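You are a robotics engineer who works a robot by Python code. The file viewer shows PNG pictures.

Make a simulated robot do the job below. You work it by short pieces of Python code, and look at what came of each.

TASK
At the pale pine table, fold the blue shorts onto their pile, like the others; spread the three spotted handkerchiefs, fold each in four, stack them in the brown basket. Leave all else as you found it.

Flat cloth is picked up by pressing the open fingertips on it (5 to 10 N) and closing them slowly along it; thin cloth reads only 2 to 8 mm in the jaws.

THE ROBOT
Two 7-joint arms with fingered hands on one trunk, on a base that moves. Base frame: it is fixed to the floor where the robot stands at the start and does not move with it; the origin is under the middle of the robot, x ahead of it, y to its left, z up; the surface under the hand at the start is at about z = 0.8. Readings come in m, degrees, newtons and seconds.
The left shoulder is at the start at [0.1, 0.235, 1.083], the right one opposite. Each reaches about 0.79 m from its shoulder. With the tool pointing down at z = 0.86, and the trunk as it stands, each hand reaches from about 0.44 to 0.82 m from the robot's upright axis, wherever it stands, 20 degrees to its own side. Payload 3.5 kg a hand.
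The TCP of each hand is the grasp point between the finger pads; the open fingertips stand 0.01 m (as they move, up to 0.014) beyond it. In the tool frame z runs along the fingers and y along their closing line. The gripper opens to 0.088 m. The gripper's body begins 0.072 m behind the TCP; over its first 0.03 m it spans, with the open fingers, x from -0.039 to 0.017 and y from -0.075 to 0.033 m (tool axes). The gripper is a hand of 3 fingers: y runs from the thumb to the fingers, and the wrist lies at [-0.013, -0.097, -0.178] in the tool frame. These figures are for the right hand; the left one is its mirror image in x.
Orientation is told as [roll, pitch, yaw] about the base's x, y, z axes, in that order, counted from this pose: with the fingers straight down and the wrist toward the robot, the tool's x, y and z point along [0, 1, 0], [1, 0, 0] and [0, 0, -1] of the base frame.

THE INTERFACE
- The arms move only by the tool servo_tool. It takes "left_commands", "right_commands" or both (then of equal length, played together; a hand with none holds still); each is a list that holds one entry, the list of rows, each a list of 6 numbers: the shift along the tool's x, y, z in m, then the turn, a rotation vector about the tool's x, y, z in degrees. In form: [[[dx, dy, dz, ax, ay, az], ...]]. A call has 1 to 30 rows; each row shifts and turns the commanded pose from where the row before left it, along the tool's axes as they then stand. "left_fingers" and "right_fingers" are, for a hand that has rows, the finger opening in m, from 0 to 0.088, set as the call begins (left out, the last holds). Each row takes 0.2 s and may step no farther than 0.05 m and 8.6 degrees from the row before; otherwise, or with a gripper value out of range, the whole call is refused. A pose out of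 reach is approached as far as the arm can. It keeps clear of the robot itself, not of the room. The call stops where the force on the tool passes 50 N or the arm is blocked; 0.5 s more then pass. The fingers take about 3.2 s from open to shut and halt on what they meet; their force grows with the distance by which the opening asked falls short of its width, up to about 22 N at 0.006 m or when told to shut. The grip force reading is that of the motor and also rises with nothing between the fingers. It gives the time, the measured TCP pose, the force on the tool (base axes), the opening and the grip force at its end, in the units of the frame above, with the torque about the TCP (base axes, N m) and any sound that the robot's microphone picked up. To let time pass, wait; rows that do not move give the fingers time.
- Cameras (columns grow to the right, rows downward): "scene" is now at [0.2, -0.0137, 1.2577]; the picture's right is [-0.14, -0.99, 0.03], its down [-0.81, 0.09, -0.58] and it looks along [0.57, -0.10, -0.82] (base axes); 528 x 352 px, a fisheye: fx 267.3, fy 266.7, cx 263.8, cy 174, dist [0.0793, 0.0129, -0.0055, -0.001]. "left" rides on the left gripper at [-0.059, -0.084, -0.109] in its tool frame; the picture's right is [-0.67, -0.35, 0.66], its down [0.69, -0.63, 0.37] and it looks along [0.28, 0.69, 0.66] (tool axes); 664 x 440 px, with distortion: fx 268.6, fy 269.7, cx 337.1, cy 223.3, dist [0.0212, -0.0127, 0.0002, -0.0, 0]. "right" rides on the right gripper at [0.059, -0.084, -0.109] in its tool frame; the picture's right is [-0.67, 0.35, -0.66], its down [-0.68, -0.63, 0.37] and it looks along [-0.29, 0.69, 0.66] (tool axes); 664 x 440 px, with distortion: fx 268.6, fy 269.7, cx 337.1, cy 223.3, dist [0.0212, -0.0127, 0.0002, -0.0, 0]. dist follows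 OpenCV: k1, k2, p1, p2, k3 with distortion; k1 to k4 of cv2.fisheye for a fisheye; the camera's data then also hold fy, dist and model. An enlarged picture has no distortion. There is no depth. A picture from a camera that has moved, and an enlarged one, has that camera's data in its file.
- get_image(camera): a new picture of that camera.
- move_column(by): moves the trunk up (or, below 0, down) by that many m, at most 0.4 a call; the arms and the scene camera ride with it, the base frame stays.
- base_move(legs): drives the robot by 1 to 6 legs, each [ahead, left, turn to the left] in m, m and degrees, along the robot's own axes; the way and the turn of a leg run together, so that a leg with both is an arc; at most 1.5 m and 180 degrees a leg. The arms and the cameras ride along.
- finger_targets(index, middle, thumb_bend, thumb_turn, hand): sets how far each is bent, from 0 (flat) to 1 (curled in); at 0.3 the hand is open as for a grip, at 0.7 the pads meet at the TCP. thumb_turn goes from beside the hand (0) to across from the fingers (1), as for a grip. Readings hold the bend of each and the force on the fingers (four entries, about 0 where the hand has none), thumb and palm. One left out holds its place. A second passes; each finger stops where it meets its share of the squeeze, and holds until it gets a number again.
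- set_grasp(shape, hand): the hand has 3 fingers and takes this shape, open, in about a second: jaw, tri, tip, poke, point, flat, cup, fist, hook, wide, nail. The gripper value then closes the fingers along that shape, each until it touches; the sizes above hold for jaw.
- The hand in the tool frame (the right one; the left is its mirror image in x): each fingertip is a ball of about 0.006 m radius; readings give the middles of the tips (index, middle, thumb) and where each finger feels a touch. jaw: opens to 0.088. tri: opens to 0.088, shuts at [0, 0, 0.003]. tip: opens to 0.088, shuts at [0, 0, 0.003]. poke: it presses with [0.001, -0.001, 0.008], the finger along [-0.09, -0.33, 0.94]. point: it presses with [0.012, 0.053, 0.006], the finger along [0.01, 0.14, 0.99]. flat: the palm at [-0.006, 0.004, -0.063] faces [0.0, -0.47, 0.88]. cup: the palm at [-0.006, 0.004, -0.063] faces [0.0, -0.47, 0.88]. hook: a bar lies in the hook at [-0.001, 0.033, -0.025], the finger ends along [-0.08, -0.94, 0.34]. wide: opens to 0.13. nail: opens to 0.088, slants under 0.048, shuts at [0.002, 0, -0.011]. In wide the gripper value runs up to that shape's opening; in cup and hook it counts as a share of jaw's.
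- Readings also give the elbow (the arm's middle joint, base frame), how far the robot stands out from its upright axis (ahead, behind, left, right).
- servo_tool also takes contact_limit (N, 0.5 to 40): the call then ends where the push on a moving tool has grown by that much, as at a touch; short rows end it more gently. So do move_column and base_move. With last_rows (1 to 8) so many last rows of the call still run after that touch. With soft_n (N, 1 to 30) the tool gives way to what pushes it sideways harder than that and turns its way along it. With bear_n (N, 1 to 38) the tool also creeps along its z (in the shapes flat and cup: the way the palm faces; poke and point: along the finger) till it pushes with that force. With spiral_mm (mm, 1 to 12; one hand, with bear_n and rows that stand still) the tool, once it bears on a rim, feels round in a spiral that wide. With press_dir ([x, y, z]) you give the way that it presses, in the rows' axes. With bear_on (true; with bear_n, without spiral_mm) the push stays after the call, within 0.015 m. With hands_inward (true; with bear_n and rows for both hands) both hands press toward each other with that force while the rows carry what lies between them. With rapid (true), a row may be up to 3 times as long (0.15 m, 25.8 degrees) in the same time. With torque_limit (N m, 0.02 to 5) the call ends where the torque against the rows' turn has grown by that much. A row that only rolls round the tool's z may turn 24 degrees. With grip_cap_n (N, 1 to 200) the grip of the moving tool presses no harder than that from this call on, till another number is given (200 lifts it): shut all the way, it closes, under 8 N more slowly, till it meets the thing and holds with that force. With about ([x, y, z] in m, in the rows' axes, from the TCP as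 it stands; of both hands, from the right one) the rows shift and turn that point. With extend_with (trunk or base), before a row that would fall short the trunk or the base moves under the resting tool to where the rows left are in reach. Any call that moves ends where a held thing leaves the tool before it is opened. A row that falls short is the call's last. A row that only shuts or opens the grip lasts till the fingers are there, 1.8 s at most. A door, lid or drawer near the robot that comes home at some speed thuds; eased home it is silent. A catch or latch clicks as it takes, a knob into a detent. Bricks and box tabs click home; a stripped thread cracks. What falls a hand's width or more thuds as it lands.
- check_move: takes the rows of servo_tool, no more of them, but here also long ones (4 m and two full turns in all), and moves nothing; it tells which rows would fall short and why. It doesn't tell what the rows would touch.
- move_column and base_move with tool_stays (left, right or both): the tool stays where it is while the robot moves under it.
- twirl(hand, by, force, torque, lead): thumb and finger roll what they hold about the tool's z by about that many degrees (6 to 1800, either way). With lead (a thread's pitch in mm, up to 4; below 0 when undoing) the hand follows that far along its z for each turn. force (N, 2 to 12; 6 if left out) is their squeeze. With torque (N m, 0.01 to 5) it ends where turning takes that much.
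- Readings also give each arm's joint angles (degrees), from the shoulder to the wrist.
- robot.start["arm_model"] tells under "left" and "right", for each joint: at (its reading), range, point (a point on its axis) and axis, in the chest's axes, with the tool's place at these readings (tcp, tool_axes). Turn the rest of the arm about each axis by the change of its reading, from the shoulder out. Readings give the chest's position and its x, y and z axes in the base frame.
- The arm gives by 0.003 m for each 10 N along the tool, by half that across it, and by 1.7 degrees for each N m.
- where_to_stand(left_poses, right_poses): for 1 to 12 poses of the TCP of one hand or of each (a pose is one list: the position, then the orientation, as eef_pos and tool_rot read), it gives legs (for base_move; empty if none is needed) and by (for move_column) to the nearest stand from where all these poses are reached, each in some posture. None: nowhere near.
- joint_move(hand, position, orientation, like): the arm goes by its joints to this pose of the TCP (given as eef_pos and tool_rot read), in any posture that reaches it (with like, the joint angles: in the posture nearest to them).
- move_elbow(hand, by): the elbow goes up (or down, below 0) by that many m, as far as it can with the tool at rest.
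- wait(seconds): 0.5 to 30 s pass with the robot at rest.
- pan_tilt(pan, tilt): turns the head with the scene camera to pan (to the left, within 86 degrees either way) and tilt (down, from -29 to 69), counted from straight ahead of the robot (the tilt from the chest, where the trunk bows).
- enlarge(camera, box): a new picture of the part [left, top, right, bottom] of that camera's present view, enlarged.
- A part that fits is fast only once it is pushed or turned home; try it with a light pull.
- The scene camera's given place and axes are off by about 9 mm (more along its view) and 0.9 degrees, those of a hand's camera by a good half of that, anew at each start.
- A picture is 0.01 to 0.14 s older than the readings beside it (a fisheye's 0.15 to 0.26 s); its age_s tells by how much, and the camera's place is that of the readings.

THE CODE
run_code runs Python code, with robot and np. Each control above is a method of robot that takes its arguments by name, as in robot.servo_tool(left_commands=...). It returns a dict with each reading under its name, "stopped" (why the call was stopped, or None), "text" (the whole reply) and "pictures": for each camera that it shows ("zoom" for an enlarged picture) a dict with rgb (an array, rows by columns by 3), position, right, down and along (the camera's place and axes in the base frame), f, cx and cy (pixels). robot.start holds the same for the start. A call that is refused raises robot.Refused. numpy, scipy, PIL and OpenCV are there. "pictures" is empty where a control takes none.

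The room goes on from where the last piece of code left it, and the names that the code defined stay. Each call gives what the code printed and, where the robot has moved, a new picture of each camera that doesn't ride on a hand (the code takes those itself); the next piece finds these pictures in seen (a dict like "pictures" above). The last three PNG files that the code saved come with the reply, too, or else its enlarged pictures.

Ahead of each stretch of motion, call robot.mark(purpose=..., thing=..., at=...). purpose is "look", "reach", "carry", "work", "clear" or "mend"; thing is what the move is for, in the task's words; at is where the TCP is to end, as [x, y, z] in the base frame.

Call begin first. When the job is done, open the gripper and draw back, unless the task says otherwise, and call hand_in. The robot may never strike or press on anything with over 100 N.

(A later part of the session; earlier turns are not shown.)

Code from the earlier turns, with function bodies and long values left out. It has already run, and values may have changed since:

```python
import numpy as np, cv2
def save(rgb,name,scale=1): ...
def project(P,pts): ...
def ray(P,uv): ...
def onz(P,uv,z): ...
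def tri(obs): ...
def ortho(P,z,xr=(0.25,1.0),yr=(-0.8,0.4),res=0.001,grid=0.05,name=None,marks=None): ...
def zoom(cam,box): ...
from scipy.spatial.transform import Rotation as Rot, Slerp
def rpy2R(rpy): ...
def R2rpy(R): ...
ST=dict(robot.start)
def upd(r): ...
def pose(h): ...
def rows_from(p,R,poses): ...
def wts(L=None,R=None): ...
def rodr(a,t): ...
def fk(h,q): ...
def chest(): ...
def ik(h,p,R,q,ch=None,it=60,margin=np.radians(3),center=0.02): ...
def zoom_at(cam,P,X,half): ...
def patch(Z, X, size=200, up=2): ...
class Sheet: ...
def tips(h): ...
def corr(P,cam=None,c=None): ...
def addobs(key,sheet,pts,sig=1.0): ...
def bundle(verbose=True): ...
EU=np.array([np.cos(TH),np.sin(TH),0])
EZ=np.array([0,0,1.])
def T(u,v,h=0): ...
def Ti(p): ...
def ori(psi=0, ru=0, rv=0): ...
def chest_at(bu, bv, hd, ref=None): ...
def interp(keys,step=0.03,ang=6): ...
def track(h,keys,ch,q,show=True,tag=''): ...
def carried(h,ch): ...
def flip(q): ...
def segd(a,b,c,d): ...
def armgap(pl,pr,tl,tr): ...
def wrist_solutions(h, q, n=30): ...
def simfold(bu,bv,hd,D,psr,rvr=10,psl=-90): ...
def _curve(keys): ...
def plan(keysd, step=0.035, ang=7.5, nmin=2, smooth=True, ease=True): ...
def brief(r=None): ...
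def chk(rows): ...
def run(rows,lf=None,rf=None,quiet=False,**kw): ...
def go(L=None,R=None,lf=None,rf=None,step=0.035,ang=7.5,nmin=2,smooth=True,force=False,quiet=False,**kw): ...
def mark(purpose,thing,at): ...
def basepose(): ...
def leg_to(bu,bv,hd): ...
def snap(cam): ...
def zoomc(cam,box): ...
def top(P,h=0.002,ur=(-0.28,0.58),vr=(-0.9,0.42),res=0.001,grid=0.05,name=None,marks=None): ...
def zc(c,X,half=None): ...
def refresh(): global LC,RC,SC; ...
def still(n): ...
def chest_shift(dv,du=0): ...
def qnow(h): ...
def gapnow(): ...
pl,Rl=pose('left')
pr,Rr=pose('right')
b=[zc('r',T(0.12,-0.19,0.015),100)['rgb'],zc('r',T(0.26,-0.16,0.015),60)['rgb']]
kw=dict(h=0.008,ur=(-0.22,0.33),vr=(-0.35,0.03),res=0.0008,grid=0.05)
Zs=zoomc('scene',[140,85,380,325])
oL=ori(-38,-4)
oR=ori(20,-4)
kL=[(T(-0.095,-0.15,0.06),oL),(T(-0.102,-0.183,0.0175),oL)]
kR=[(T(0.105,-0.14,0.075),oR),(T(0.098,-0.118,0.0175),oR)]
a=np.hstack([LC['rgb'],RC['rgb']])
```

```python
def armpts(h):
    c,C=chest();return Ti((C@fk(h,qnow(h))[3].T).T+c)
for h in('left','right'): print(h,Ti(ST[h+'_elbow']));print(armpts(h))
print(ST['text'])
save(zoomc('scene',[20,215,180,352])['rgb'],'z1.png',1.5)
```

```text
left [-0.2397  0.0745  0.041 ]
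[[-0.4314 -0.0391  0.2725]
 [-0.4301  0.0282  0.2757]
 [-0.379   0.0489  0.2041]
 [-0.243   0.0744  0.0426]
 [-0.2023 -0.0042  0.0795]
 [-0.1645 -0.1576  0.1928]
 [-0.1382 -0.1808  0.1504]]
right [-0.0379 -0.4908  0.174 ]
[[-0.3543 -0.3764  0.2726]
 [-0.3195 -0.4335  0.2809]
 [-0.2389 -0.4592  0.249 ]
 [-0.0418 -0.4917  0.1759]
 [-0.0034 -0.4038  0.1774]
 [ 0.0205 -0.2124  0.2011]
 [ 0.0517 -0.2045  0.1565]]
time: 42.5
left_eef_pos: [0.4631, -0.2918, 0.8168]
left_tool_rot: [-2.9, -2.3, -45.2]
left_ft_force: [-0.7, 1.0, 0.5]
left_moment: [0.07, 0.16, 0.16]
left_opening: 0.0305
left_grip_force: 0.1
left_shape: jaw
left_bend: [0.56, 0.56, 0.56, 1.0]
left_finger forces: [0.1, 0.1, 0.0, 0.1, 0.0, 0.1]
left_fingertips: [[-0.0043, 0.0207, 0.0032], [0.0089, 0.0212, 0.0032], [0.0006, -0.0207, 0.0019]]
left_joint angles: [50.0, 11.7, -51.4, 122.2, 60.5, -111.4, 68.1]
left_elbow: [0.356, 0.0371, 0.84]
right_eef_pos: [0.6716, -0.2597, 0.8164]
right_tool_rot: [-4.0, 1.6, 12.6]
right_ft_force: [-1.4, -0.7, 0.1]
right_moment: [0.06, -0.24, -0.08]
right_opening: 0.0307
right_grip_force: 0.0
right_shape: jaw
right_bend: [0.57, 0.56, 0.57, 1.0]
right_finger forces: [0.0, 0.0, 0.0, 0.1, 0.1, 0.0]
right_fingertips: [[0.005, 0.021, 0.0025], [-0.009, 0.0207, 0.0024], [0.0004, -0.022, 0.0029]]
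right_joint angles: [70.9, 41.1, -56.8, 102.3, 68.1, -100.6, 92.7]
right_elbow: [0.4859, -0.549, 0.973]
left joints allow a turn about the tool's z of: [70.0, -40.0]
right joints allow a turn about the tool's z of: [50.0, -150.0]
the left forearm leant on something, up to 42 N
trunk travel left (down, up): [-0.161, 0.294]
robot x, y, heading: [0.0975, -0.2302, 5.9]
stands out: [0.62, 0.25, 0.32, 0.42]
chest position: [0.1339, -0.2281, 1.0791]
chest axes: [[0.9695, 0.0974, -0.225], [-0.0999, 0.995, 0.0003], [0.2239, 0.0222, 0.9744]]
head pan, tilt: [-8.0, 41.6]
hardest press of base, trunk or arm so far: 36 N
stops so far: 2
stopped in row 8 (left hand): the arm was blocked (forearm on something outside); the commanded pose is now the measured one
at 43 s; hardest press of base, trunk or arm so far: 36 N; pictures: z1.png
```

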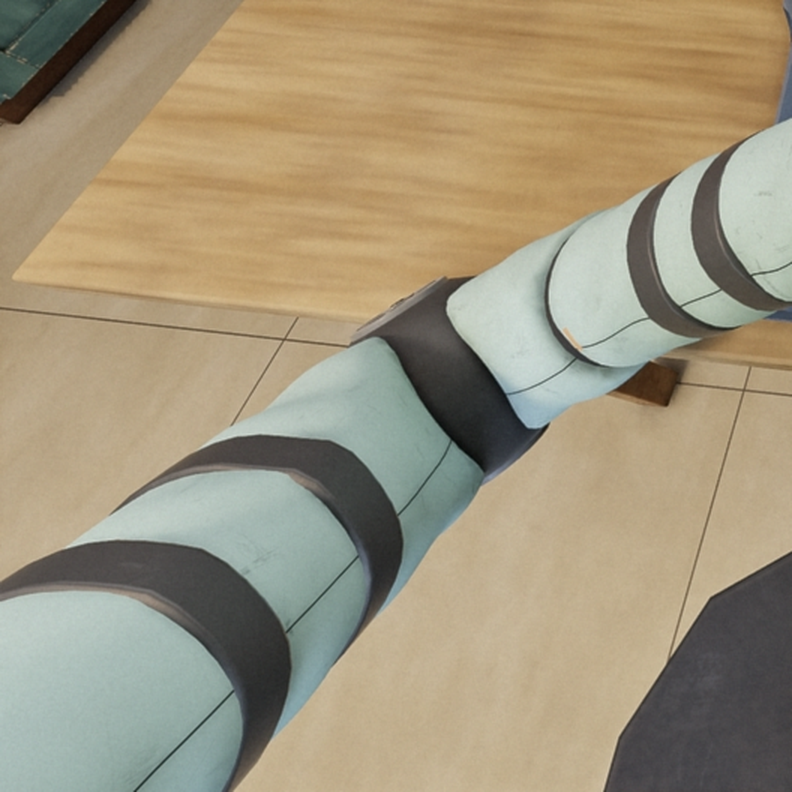

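```python
mark('mend','blue shorts',pose('left')[0]+0.07*EZ)
r=upd(robot.move_column(by=0.07));brief(r);print(ST['chest axes'],Ti(ST['left_elbow']))
r=upd(robot.move_elbow(hand='left',by=0.14));brief(r);print(Ti(ST['left_elbow']),Ti(ST['right_elbow']))
refresh();save(np.hstack([LC['rgb'],RC['rgb']]),'z1.png')
# how well does a plain least-motion solver foretell the arm's own elbow?
def ik_min(h,p,R,q,ch,center=0.0): return ik(h,p,R,q,ch,it=12,center=center)
chx=chest_at(-0.4629,-0.2228,13.05)
for cen in(0.0,0.02):
    q=np.radians([52,46,-16,130,104,-117,58])
    for p_,R_ in interp([(T(-0.0513,0.001,0.13),ori(-35)),(T(-0.095,-0.15,0.06),oL),(T(-0.102,-0.183,0.0175),oL)],0.01): q,e,a,pts=ik_min('left',p_,R_,q,chx,cen)
    print(cen,np.round(np.degrees(q)),Ti(pts[3]))
```

```text
l uvh [-0.0905 -0.2381  0.0858] rpy [ -2.8  -2.1 -38. ] F [-2.1, 0.2, 1.2] open 0.0304 grip 0.0 ff [0.0, 0.0, 0.0, 0.0, 0.0, 0.0] q [  52   16  -56  117   61 -100   67]
r uvh [ 0.1115 -0.1801  0.0853] rpy [-4.   1.7 19.8] F [-1.4, -1.4, 0.7] open 0.0307 grip 0.1 ff [0.0, 0.0, 0.0, 0.0, 0.0, 0.0] q [  61   33  -48   95   63 -101   83]
t 44.4 base [0.0976, -0.2301, 5.9] chest [0.1104, -0.2305, 1.1534]
   the left forearm leant on something, up to 39 N : 
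   hardest press of base, trunk or arm so far : 36 N
   stops so far : 2
[[0.9856, 0.0993, -0.1367], [-0.1001, 0.995, 0.0004], [0.136, 0.0133, 0.9906]] [-0.2412  0.0944  0.151 ]
l uvh [-0.0907 -0.2382  0.087 ] rpy [ -2.8  -2.2 -38. ] F [-1.4, -0.4, 1.6] open 0.0304 grip 0.0 ff [0.0, 0.0, 0.0, 0.0, 0.0, 0.0] q [ 80  28 -81 118  60 -75  87]
r uvh [ 0.1117 -0.1801  0.0863] rpy [-4.   1.6 19.8] F [-1.8, -0.4, 0.2] open 0.0307 grip 0.0 ff [0.0, 0.1, 0.0, 0.1, 0.0, 0.0] q [  61   33  -48   95   62 -101   83]
t 45.6 base [0.0977, -0.2301, 5.9] chest [0.1107, -0.2305, 1.1541]
   hardest press of base, trunk or arm so far : 36 N
   stops so far : 2
[-0.1738  0.1271  0.29  ] [-0.0779 -0.4767  0.22  ]
0.0 [  45.   19.  -46.  130.   64. -111.   64.] [-0.267   0.1193  0.0331]
0.02 [ 57.  30. -57. 131.  64. -99.  73.] [-0.2254  0.1625  0.0899]
at 46 s; hardest press of base, trunk or arm so far: 36 N; pictures: scene, z1.png
```

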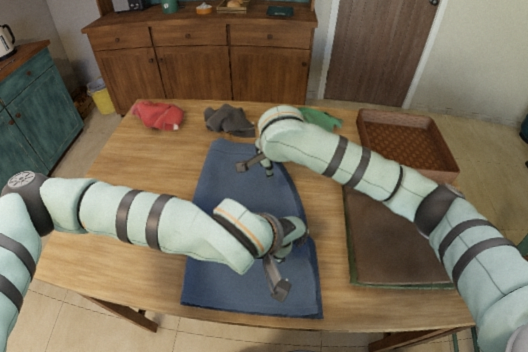

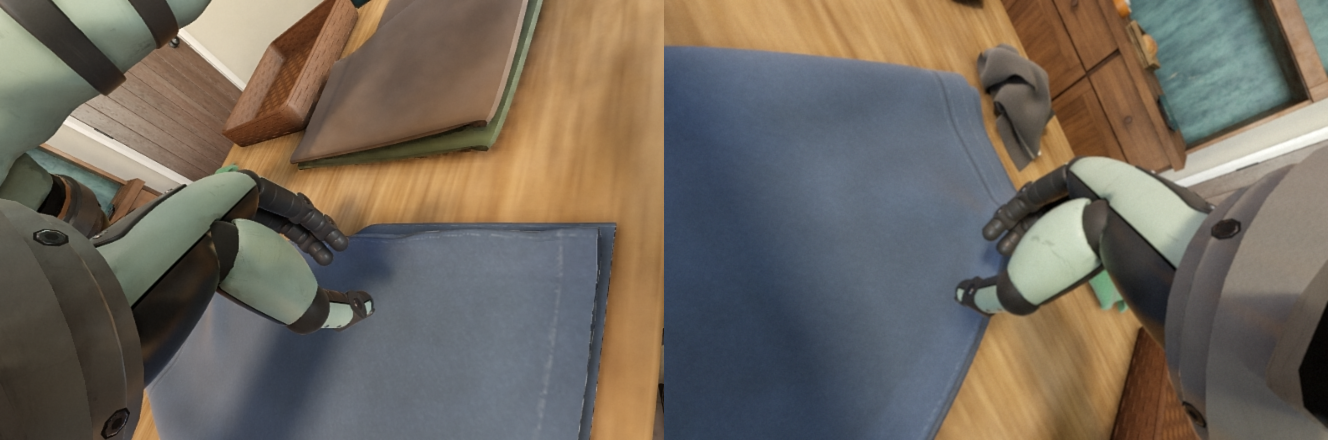

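```python
CAMT={'left':np.array([-0.059,-0.084,-0.109]),'right':np.array([0.059,-0.084,-0.109])}
def floor_h(P):
    # height of what lies under a point (table frame), with 5 cm margin
    u,v=P[...,0],P[...,1];m=0.05;f=np.full(u.shape,-1.0)
    f=np.where((u>-0.213-m)&(u<0.52+m)&(v<0.365+m)&(v>-0.77-m),0.0,f)
    f=np.where((u>-0.125-m)&(u<0.16+m)&(v<-0.375+m)&(v>-0.70-m),PILE_H,f)
    f=np.where((u>0.17-m)&(u<0.50+m)&(v<-0.42+m)&(v>-0.76-m),BASK_H,f)
    return f
PILE_H=0.03;BASK_H=0.07
def foresee(rows,ch=None,q0=None,start=None,verbose=True):
    ch=ch or chest();out={};n=len(next(iter(rows.values())))
    for h in('left','right'):
        q=(q0 or {}).get(h,qnow(h));p,R=(start or {}).get(h,pose(h));seq=[]
        for i in range(n):
            if h in rows:
                r=rows[h][i]
                for k in range(2):
                    p=p+R@r[:3]/2 if k==0 else p+Rs@r[:3]/2
                    if k==0: Rs=R
                    R=R@Rot.from_rotvec(np.radians(r[3:])/2).as_matrix()
                    q,e,a,pts=ik(h,p,R,q,ch,it=10,center=0.0)
            elif i==0: q,e,a,pts=ik(h,p,R,q,ch,it=5,center=0.0)
            seq.append((q,pts,p,R,e))
        out[h]=seq
    info={};t=np.linspace(0,1,7)[:,None]
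    for h,seq in out.items():
        cl=9;cc=9
        for q,pts,p,R,e in seq:
            P=Ti(np.vstack([pts[3]+(pts[5]-pts[3])*t,pts[1]+(pts[3]-pts[1])*t]));cl=min(cl,(P[:,2]-floor_h(P)).min())
            c=Ti(p+R@CAMT[h])[None];cc=min(cc,(c[:,2]-floor_h(c)).min())
        info[h]=dict(arm=round(float(cl),3),cam=round(float(cc),3),err=round(max(s[4] for s in seq),3),q=np.round(np.degrees(seq[-1][0])).astype(int).tolist(),elb=np.round(Ti(seq[-1][1][3]),2).tolist())
    def segs(h,s):
        q,pts,p,R,e=s;hb=p-R[:,2]*0.08-R[:,1]*0.01
        return [(pts[1],pts[3],0.05),(pts[3],pts[5],0.05),(pts[5],hb,0.04),(hb,p,0.018),(pts[6],p+R@CAMT[h],0.022)]
    gap=min(segd(a[0],a[1],b[0],b[1])-a[2]-b[2] for sl,sr in zip(out['left'],out['right']) for a in segs('left',sl) for b in segs('right',sr))
    ok=all(info[h]['arm']>0.08 and info[h]['cam']>0.03 for h in rows) and gap>0.015
    if verbose or not ok: print('foresee',info,'gap %.3f'%gap)
    return ok,out
def go(L=None,R=None,lf=None,rf=None,step=0.035,ang=7.5,nmin=2,smooth=True,force=False,quiet=False,dry=False,**kw):
    d={}
    if L is not None: d['left']=L
    if R is not None: d['right']=R
    rows=plan(d,step,ang,nmin,smooth);ok,t=chk(rows);ok2,_=foresee(rows,verbose=dry)
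    if not ok or dry: print(len(next(iter(rows.values()))),'rows:',t)
    if dry: return ok and ok2
    if not(ok and ok2) and not force: raise RuntimeError('not run: reach or clearance')
    r=run(rows,lf,rf,quiet,**kw)
    if r['stopped'] and 'contact_limit' not in kw: raise RuntimeError('stopped: '+r['stopped'])
    return r
Zp=zoomc('scene',[335,100,495,310])
save(np.hstack([top(Zp,h=0.028,ur=(-0.2,0.55),vr=(-0.8,-0.3),res=0.0009),top(LC,h=0.028,ur=(-0.2,0.55),vr=(-0.8,-0.3),res=0.0009)]),'o.png')
sh=Sheet(cols=4,size=190)
for n,X in {'pnl':T(-0.118,-0.39,0.028),'pnr':T(-0.118,-0.685,0.024),'pfl':T(0.15,-0.385,0.024),'bnl':T(0.17,-0.44,0.065),'bfl':T(0.48,-0.44,0.065),'bnr':T(0.17,-0.73,0.065)}.items():
    for c in 'sl': sh.add(n+'_'+c,zc(c,X,66),X)
sh.save('z1.png')
```

```text
at 46 s; hardest press of base, trunk or arm so far: 36 N; pictures: o.png, z1.png
```

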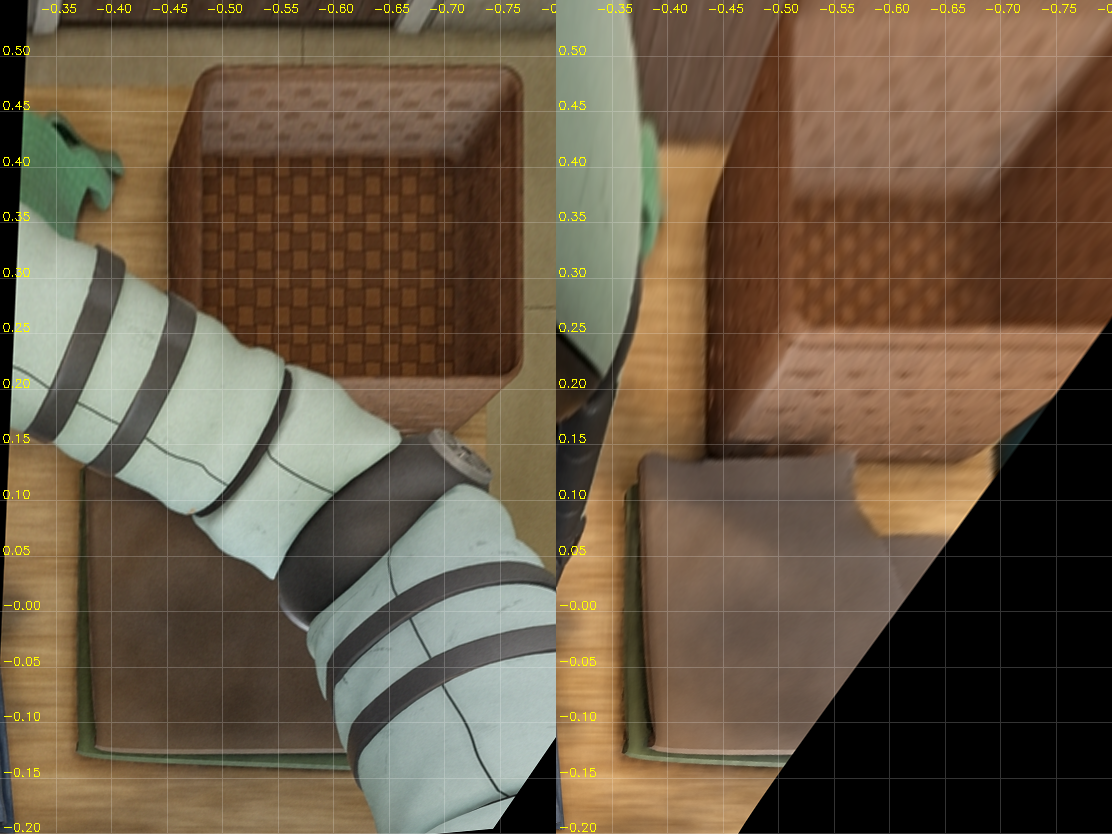

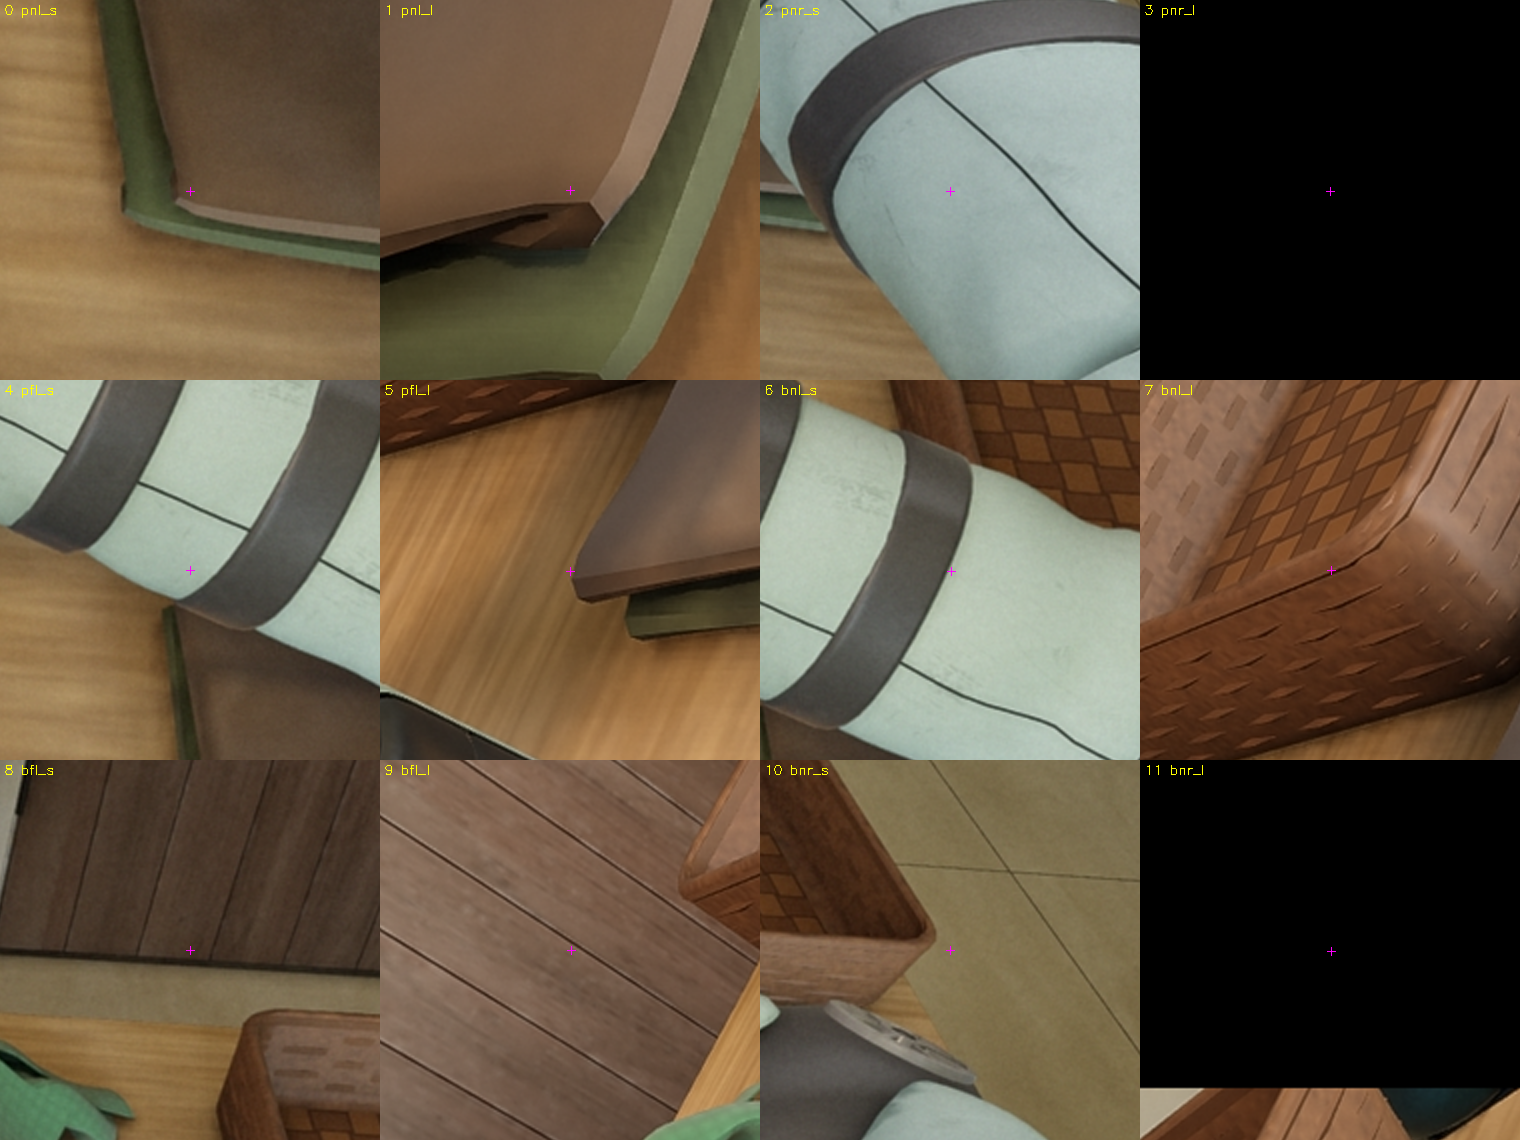

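```python
kw=dict(h=0.007,ur=(-0.22,0.33),vr=(-0.35,0.03),res=0.0008,grid=0.05)
Zs=zoomc('scene',[150,120,360,330])
save(np.hstack([top(Zs,**kw),top(LC,**kw),top(RC,**kw)]),'o.png')
kL=[(T(-0.07,-0.10,0.09),ori(-25)),(T(0.02,-0.035,0.06),ori(-3)),(T(0.028,-0.032,0.024),ori(0))]
kR=[(T(0.09,-0.22,0.085),ori(14)),(T(0.035,-0.252,0.06),ori(2)),(T(0.028,-0.252,0.024),ori(0))]
go(L=kL,R=kR,dry=True)
```

```text
foresee {'left': {'arm': 0.202, 'cam': 0.133, 'err': np.float64(0.0), 'q': [72, 45, -80, 102, 55, -73, 96], 'elb': [-0.22, 0.21, 0.28]}, 'right': {'arm': 0.135, 'cam': 0.133, 'err': np.float64(0.0), 'q': [43, 39, -50, 115, 54, -115, 115], 'elb': [-0.13, -0.54, 0.16]}} gap 0.046
13 rows: every row is in reach
at 46 s; hardest press of base, trunk or arm so far: 36 N; pictures: scene, o.png
```

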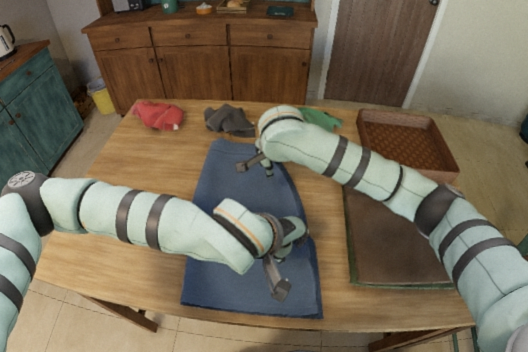

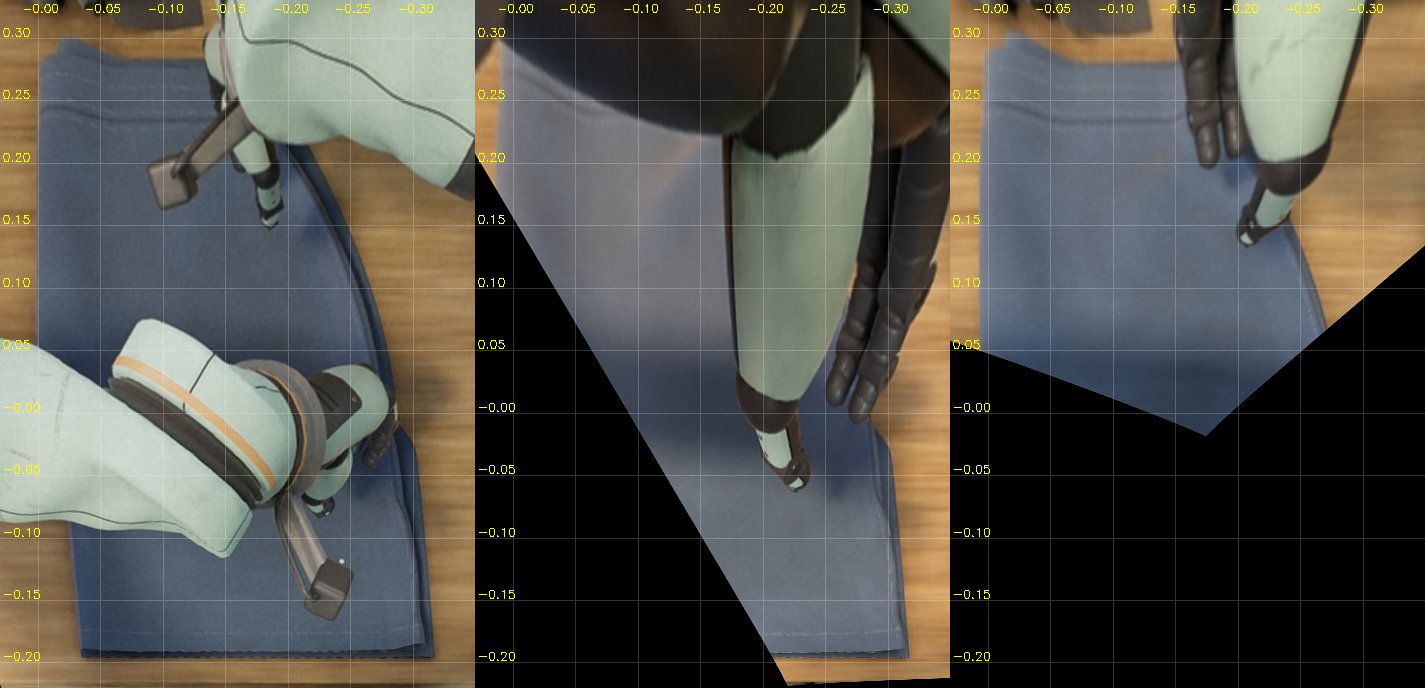

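```python
kL=[(T(-0.07,-0.10,0.09),ori(-25)),(T(0.018,-0.036,0.06),ori(-3)),(T(0.025,-0.033,0.021),ori(0))]
kR=[(T(0.09,-0.22,0.085),ori(14)),(T(0.033,-0.25,0.06),ori(2)),(T(0.025,-0.25,0.021),ori(0))]
mark('reach','blue shorts',T(0.025,-0.25,0.015))
go(L=kL,R=kR,lf=0.05,rf=0.05,quiet=True)
r=run({'left':still(7),'right':still(7)},bear_n=8)
refresh();a=np.hstack([LC['rgb'],RC['rgb']])
if min(ST['left_ft_force'][2],ST['right_ft_force'][2])>5:
    r=run({'left':still(11),'right':still(11)},lf=0.0,rf=0.0,bear_n=8)
    print(ST['left_fingertips'],ST['right_fingertips'])
refresh();save(np.vstack([a,np.hstack([LC['rgb'],RC['rgb']])]),'z1.png')
save(np.hstack([zc('s',pose('left')[0])['rgb'],zc('s',pose('right')[0])['rgb']]),'z3.png')
```

```text
l uvh [ 0.0252 -0.0333  0.0148] rpy [-0.3 -0.3 -0.1] F [1.6, 1.1, 6.9] open 0.0496 grip 0.0 ff [0.0, 0.1, 0.0, 0.1, 0.0, 0.0] q [ 71  45 -81 103  53 -72  97]
r uvh [ 0.0251 -0.2503  0.0151] rpy [ 0.  -0.1 -0.2] F [-0.9, -0.7, 4.2] open 0.0482 grip 0.1 ff [0.0, 0.0, 0.1, 0.0, 0.0, 0.0] q [  42   38  -50  115   52 -115  115]
t 50.5 base [0.0977, -0.2301, 5.9] chest [0.11, -0.2301, 1.1532]
   left_mean force : [0.62, 0.67, 4.2]
   right_mean force : [-0.95, -0.69, 3.56]
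   left joints allow a turn about the tool's z of : [40.0, -60.0]
   right joints allow a turn about the tool's z of : [60.0, -310.0]
   hardest press of base, trunk or arm so far : 36 N
   stops so far : 2
at 51 s; hardest press of base, trunk or arm so far: 36 N; pictures: scene, z1.png, z3.png
```

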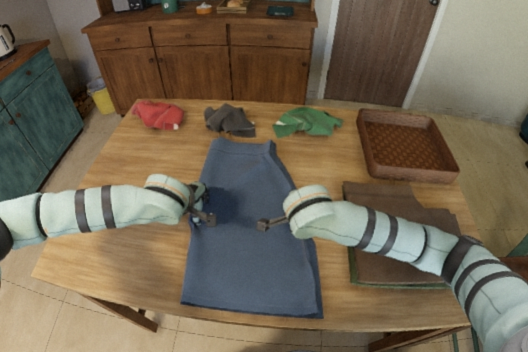

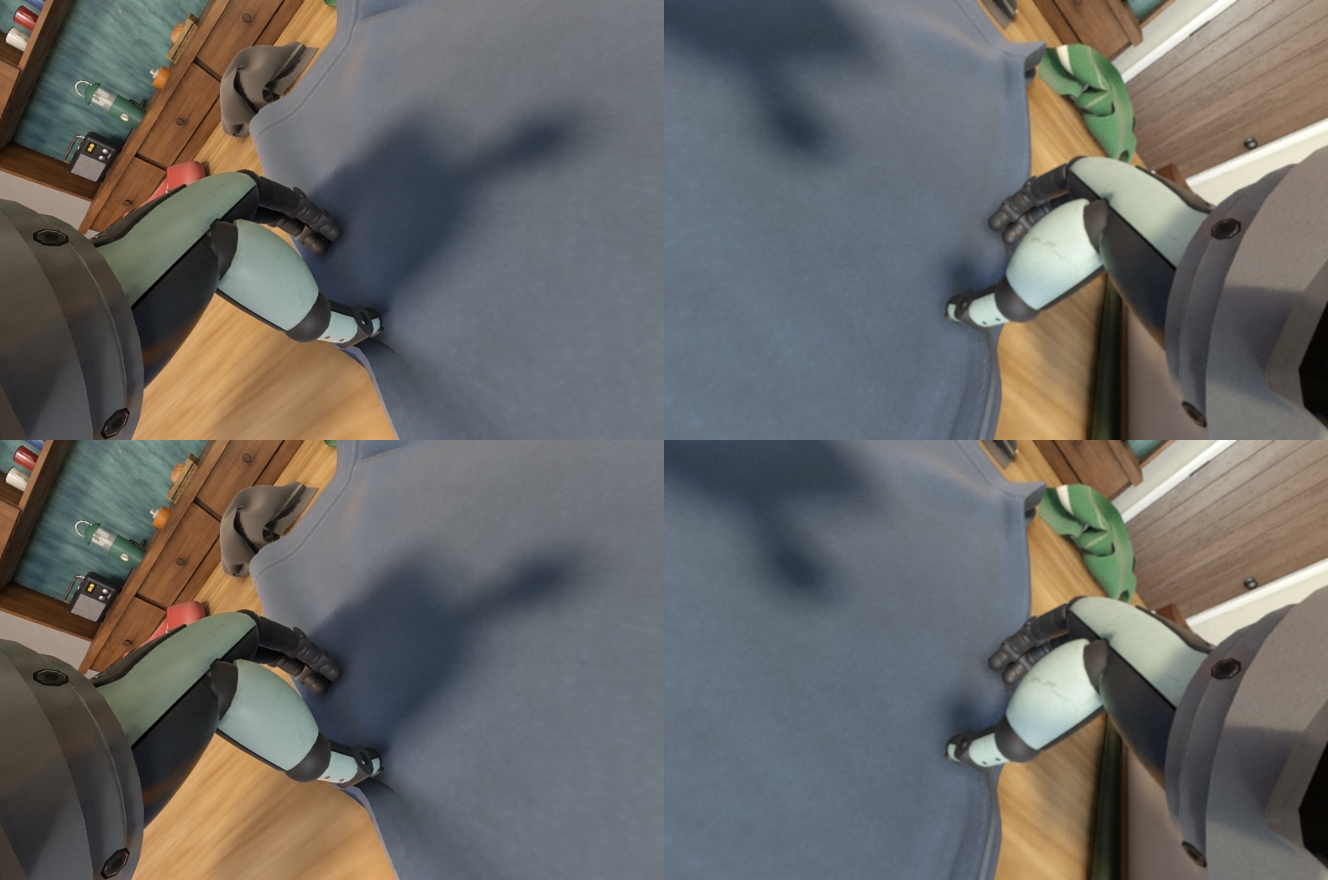

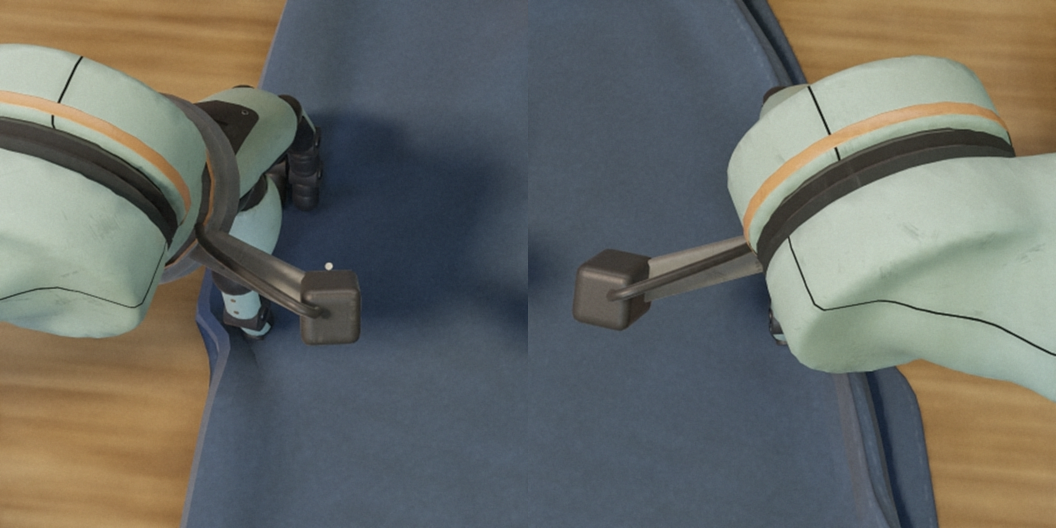

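```python
r=run({'left':still(3),'right':still(3)},bear_n=8.5,quiet=True);print(ST['left_ft_force'],ST['right_ft_force'])
r=run({'left':still(11),'right':still(11)},lf=0.0,rf=0.0,bear_n=8.5)
print(ST['left_fingertips'],ST['right_fingertips'])
refresh();save(np.hstack([LC['rgb'],RC['rgb']]),'z1.png')
save(np.hstack([zc('s',pose('left')[0])['rgb'],zc('s',pose('right')[0])['rgb']]),'z3.png')
```

```text
[1.2, 1.3, 9.9] [-1.2, -1.1, 9.1]
l uvh [ 0.0256 -0.034   0.0166] rpy [-0.4 -0.2 -0.1] F [2.3, -0.5, 10.3] open 0.0 grip 22.3 ff [0.1, 0.1, 0.0, 0.0, 0.0, 0.0] q [ 71  44 -80 103  54 -72  96]
r uvh [ 0.0252 -0.2496  0.0157] rpy [ 0.  -0.2 -0. ] F [0.5, 1.4, 8.1] open 0.0 grip 22.0 ff [0.1, 0.0, 0.0, 0.0, 0.0, 0.0] q [  42   38  -50  115   52 -115  115]
t 56.6 base [0.0977, -0.2301, 5.9] chest [0.1091, -0.2301, 1.1532]
   left_mean force : [0.85, 0.09, 8.78]
   right_mean force : [-0.12, 0.77, 8.6]
   left joints allow a turn about the tool's z of : [40.0, -60.0]
   right joints allow a turn about the tool's z of : [60.0, -310.0]
   hardest press of base, trunk or arm so far : 36 N
   stops so far : 2
[[-0.0044, 0.0023, 0.0042], [0.0115, -0.0005, 0.0041], [-0.0008, -0.0139, 0.0032]] [[0.0045, -0.0006, 0.0019], [-0.0085, 0.0003, 0.0042], [-0.0004, -0.0161, 0.0029]]
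at 57 s; hardest press of base, trunk or arm so far: 36 N; pictures: scene, z1.png, z3.png
```

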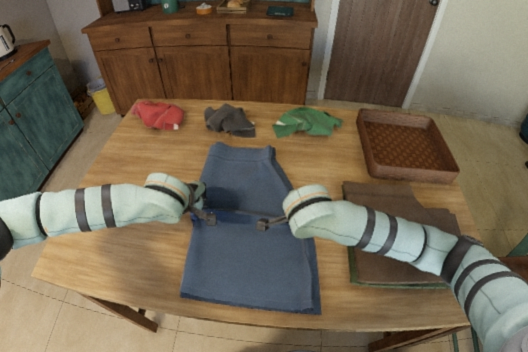

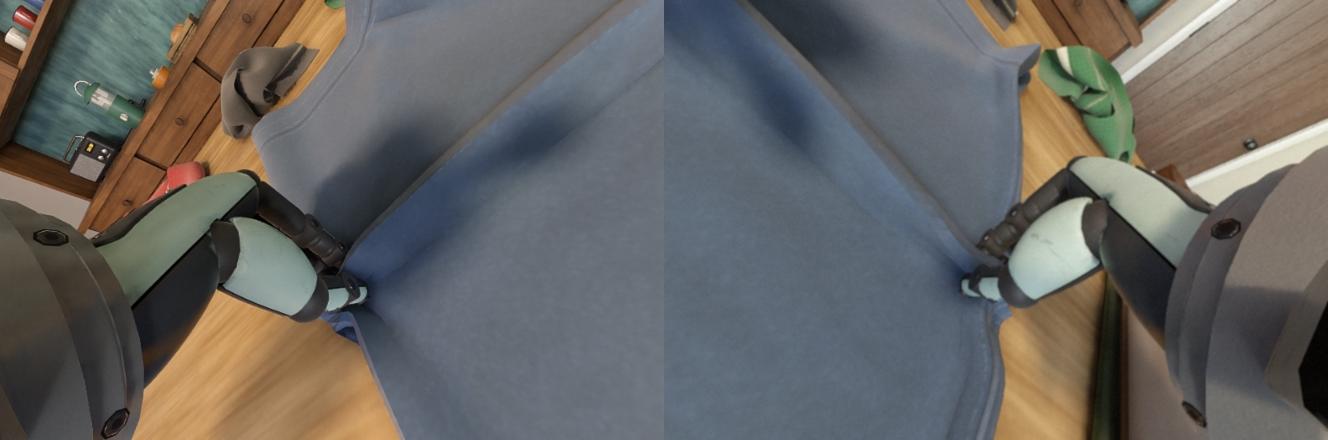

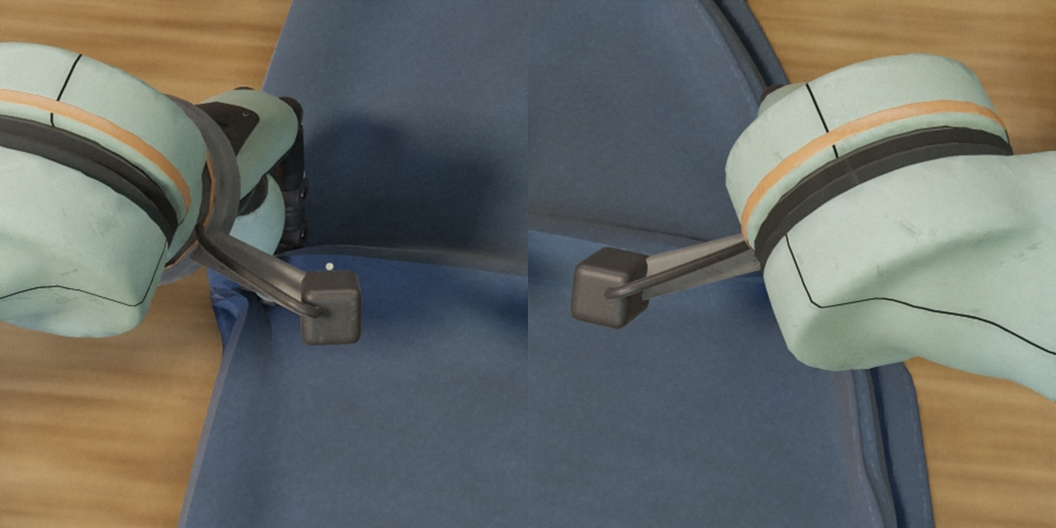

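```python
mark('carry','blue shorts',T(0.04,-0.25,0.32))
go(L=[(T(0.025,-0.032,0.10),ori(0,0,5))],R=[(T(0.025,-0.251,0.10),ori(0,0,5))],step=0.018)
print(ST['left_fingertips'],ST['right_fingertips'])
refresh();save(np.hstack([LC['rgb'],RC['rgb']]),'z1.png')
save(zoomc('scene',[150,120,360,330])['rgb'],'z3.png',1.6)
```

```text
l uvh [ 0.0245 -0.0314  0.096 ] rpy [-0.1 -4.6 -0.1] F [1.5, -2.6, -1.2] open 0.0 grip 22.1 ff [0.0, 0.0, 0.0, 0.0, 0.0, 0.0] q [ 76  50 -76 113  60 -80 100]
r uvh [ 0.0255 -0.2508  0.0966] rpy [-0.  -4.5  0.1] F [-0.3, 2.1, -2.5] open 0.0 grip 21.8 ff [0.1, 0.1, 0.0, 0.0, 0.0, 0.1] q [  45   38  -43  124   65 -133  122]
t 58.5 base [0.0977, -0.2301, 5.9] chest [0.1109, -0.23, 1.1536]
   left joints allow a turn about the tool's z of : [290.0, -50.0]
   right joints allow a turn about the tool's z of : [10.0, -330.0]
   hardest press of base, trunk or arm so far : 36 N
   stops so far : 2
[[-0.0061, 0.0017, 0.0033], [0.0098, -0.001, 0.0045], [-0.0015, -0.014, 0.0032]] [[0.0053, -0.0007, 0.0032], [-0.0085, 0.0003, 0.0042], [0.0, -0.0149, 0.0034]]
at 59 s; hardest press of base, trunk or arm so far: 36 N; pictures: scene, z1.png, z3.png
```

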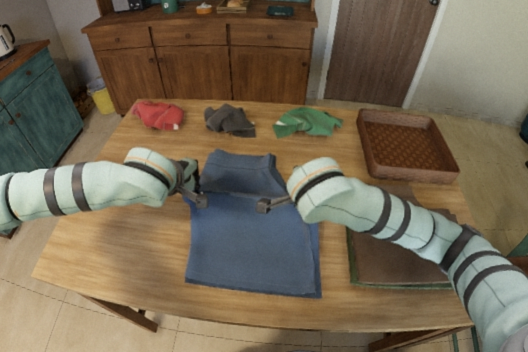

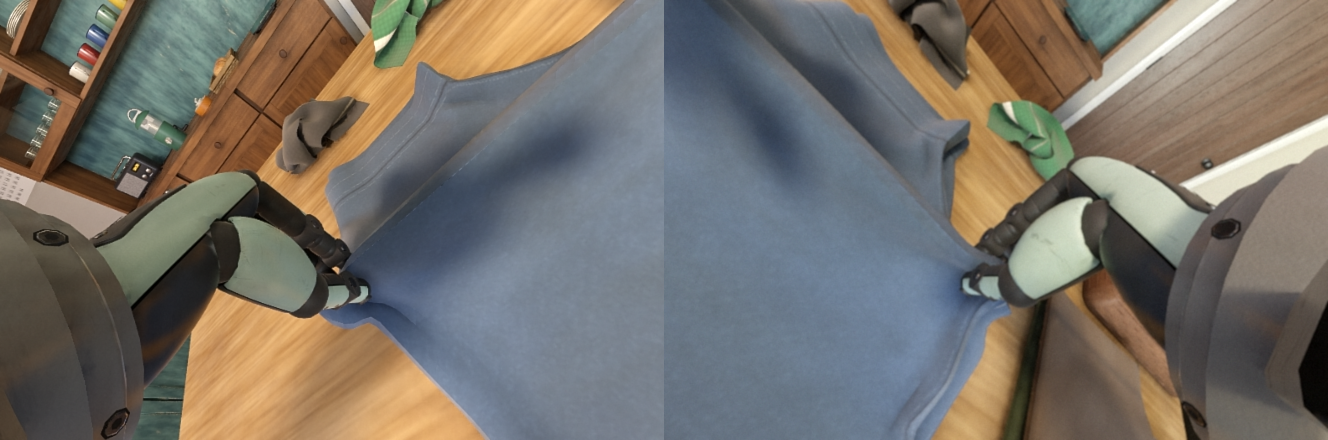

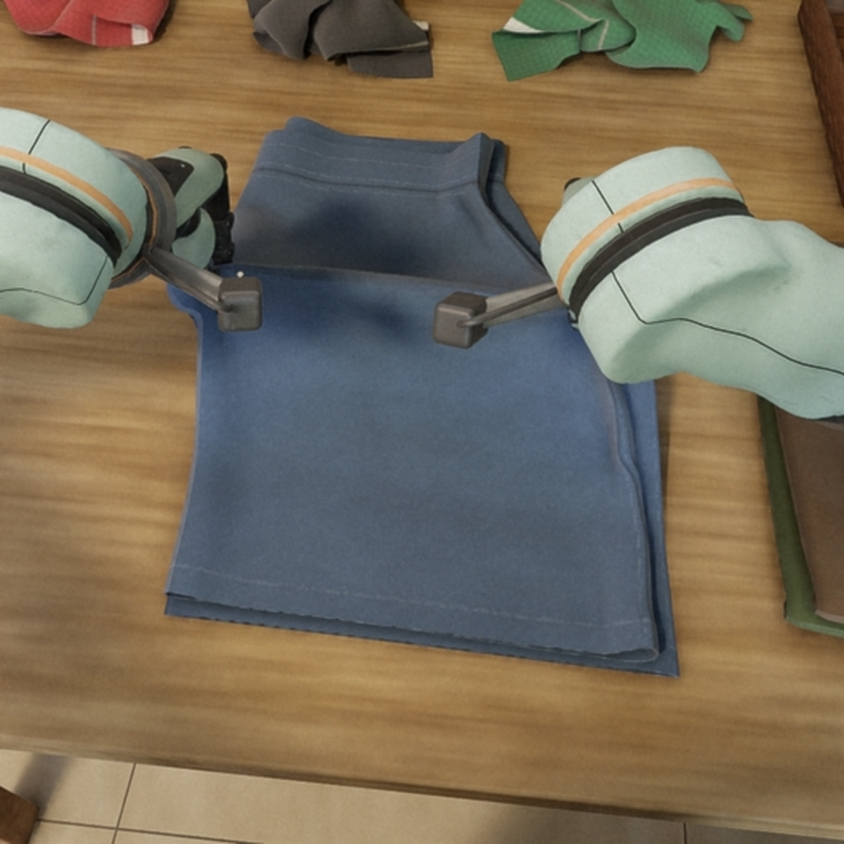

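```python
class virtual:
    # pretend state for planning
    def __init__(s): s.ch=chest();s.q={h:qnow(h) for h in('left','right')};s.p={h:pose(h) for h in('left','right')};(bu,bv),hd=basepose();s.b=(bu,bv,hd)
    def go(s,L=None,R=None,step=0.035,verbose=True):
        global pose
        keep=pose;pose=lambda h:s.p[h]
        try:
            d={}
            if L is not None: d['left']=L
            if R is not None: d['right']=R
            rows=plan(d,step);ok,out=foresee(rows,s.ch,s.q,s.p,verbose)
        finally: pose=keep
        for h in out: s.q[h]=out[h][-1][0];s.p[h]=(out[h][-1][2],out[h][-1][3])
        s.last=out;return ok
    def base(s,bu,bv,hd):
        b0=T(*s.b[:2]);b1=T(bu,bv);Rz=Rot.from_euler('z',hd-s.b[2],degrees=True).as_matrix();f=lambda p:b1+Rz@(p-b0)
        s.ch=(f(s.ch[0]),Rz@s.ch[1]);s.p={h:(f(p),Rz@R) for h,(p,R) in s.p.items()};s.b=(bu,bv,hd)
def laykeys(v,u0=0.14,u1=-0.103,top_h=0.028,Lh=0.245):
    return [(T(u0,v,top_h+Lh+0.035),ori(0,0,15)),(T(u0,v,top_h+Lh-0.005),ori(0,0,15)),(T(u0-0.12,v,top_h+Lh-0.085),ori(0,0,20)),(T(u1+0.025,v,top_h+0.07),ori(0,0,25)),(T(u1,v,top_h+0.028),ori(0,0,25))]
for b in[(-0.55,-0.57,13),(-0.56,-0.52,0)]:
    V=virtual();print(b)
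    V.go(L=[(T(0.05,-0.032,0.2),ori(0,0,12)),(T(0.12,-0.032,0.32),ori(0,0,18))],R=[(T(0.05,-0.251,0.2),ori(0,0,12)),(T(0.12,-0.251,0.32),ori(0,0,18))])
    V.base(*b);print([Ti(V.p[h][0]) for h in V.p])
    kL=laykeys(-0.418);kR=laykeys(-0.637)
    V.go(L=kL[:1],R=kR[:1]);V.go(L=kL[1:],R=kR[1:])
```

```text
(-0.55, -0.57, 13)
foresee {'left': {'arm': 0.271, 'cam': 0.204, 'err': np.float64(0.0), 'q': [96, 50, -65, 98, 75, -81, 86], 'elb': [-0.21, 0.2, 0.41]}, 'right': {'arm': 0.144, 'cam': 0.205, 'err': np.float64(0.0), 'q': [70, 38, -27, 113, 80, -146, 114], 'elb': [-0.05, -0.49, 0.28]}} gap 0.057
[array([ 0.0329, -0.3798,  0.32  ]), array([ 0.0328, -0.5988,  0.32  ])]
foresee {'left': {'arm': 0.4, 'cam': 0.362, 'err': np.float64(0.0), 'q': [101, 27, -66, 56, 76, -70, 64], 'elb': [-0.24, -0.26, 0.41]}, 'right': {'arm': 0.309, 'cam': 0.362, 'err': np.float64(0.0), 'q': [72, 40, -25, 89, 63, -113, 82], 'elb': [-0.14, -0.84, 0.3]}} gap 0.057
foresee {'left': {'arm': 0.196, 'cam': 0.119, 'err': np.float64(0.0), 'q': [62, 44, -82, 122, 22, -93, 121], 'elb': [-0.34, -0.13, 0.23]}, 'right': {'arm': 0.177, 'cam': 0.119, 'err': np.float64(0.0), 'q': [27, 41, -54, 134, 17, -117, 117], 'elb': [-0.29, -0.93, 0.13]}} gap 0.057
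(-0.56, -0.52, 0)
foresee {'left': {'arm': 0.271, 'cam': 0.204, 'err': np.float64(0.0), 'q': [96, 50, -65, 98, 75, -81, 86], 'elb': [-0.21, 0.2, 0.41]}, 'right': {'arm': 0.144, 'cam': 0.205, 'err': np.float64(0.0), 'q': [70, 38, -27, 113, 80, -146, 114], 'elb': [-0.05, -0.49, 0.28]}} gap 0.057
[array([ 0.0508, -0.4658,  0.32  ]), array([ 0.0013, -0.6791,  0.32  ])]
foresee {'left': {'arm': 0.401, 'cam': 0.362, 'err': np.float64(0.0), 'q': [98, 42, -67, 72, 75, -79, 79], 'elb': [-0.2, -0.2, 0.41]}, 'right': {'arm': 0.316, 'cam': 0.362, 'err': np.float64(0.0), 'q': [82, 30, -32, 72, 58, -96, 68], 'elb': [-0.2, -0.81, 0.32]}} gap 0.056
foresee {'left': {'arm': 0.192, 'cam': 0.119, 'err': np.float64(0.0), 'q': [62, 47, -85, 127, 30, -110, 137], 'elb': [-0.26, -0.13, 0.24]}, 'right': {'arm': 0.196, 'cam': 0.119, 'err': np.float64(0.0), 'q': [31, 39, -53, 127, 14, -99, 101], 'elb': [-0.36, -0.92, 0.13]}} gap 0.057
at 59 s; hardest press of base, trunk or arm so far: 36 N; pictures: none, as the robot has not moved
```

```python
mark('carry','blue shorts',T(0.12,-0.251,0.32))
go(L=[(T(0.05,-0.031,0.2),ori(0,0,12)),(T(0.12,-0.031,0.32),ori(0,0,18))],R=[(T(0.05,-0.251,0.2),ori(0,0,12)),(T(0.12,-0.251,0.32),ori(0,0,18))],step=0.025)
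refresh();a=np.hstack([LC['rgb'],RC['rgb']]);save(a,'z1.png');save(SC['rgb'],'s.png',2)
```

```text
l uvh [ 0.12   -0.0319  0.32  ] rpy [  0.1 -18.   -0. ] F [-1.1, 0.0, -1.4] open 0.0 grip 21.7 ff [0.0, 0.0, 0.0, 0.0, 0.0, 0.0] q [ 97  50 -65  99  75 -82  86]
r uvh [ 0.1192 -0.251   0.321 ] rpy [ -0.2 -18.2   0.1] F [-0.3, 2.0, -2.0] open 0.0 grip 21.9 ff [0.0, 0.1, 0.0, 0.0, 0.0, 0.0] q [  76   46  -36  114   84 -138  119]
t 61.6 base [0.0977, -0.2301, 5.9] chest [0.1115, -0.23, 1.1539]
   left joints allow a turn about the tool's z of : [120.0, -70.0]
   right joints allow a turn about the tool's z of : [30.0, -150.0]
   hardest press of base, trunk or arm so far : 36 N
   stops so far : 2
at 62 s; hardest press of base, trunk or arm so far: 36 N; pictures: scene, z1.png, s.png
```

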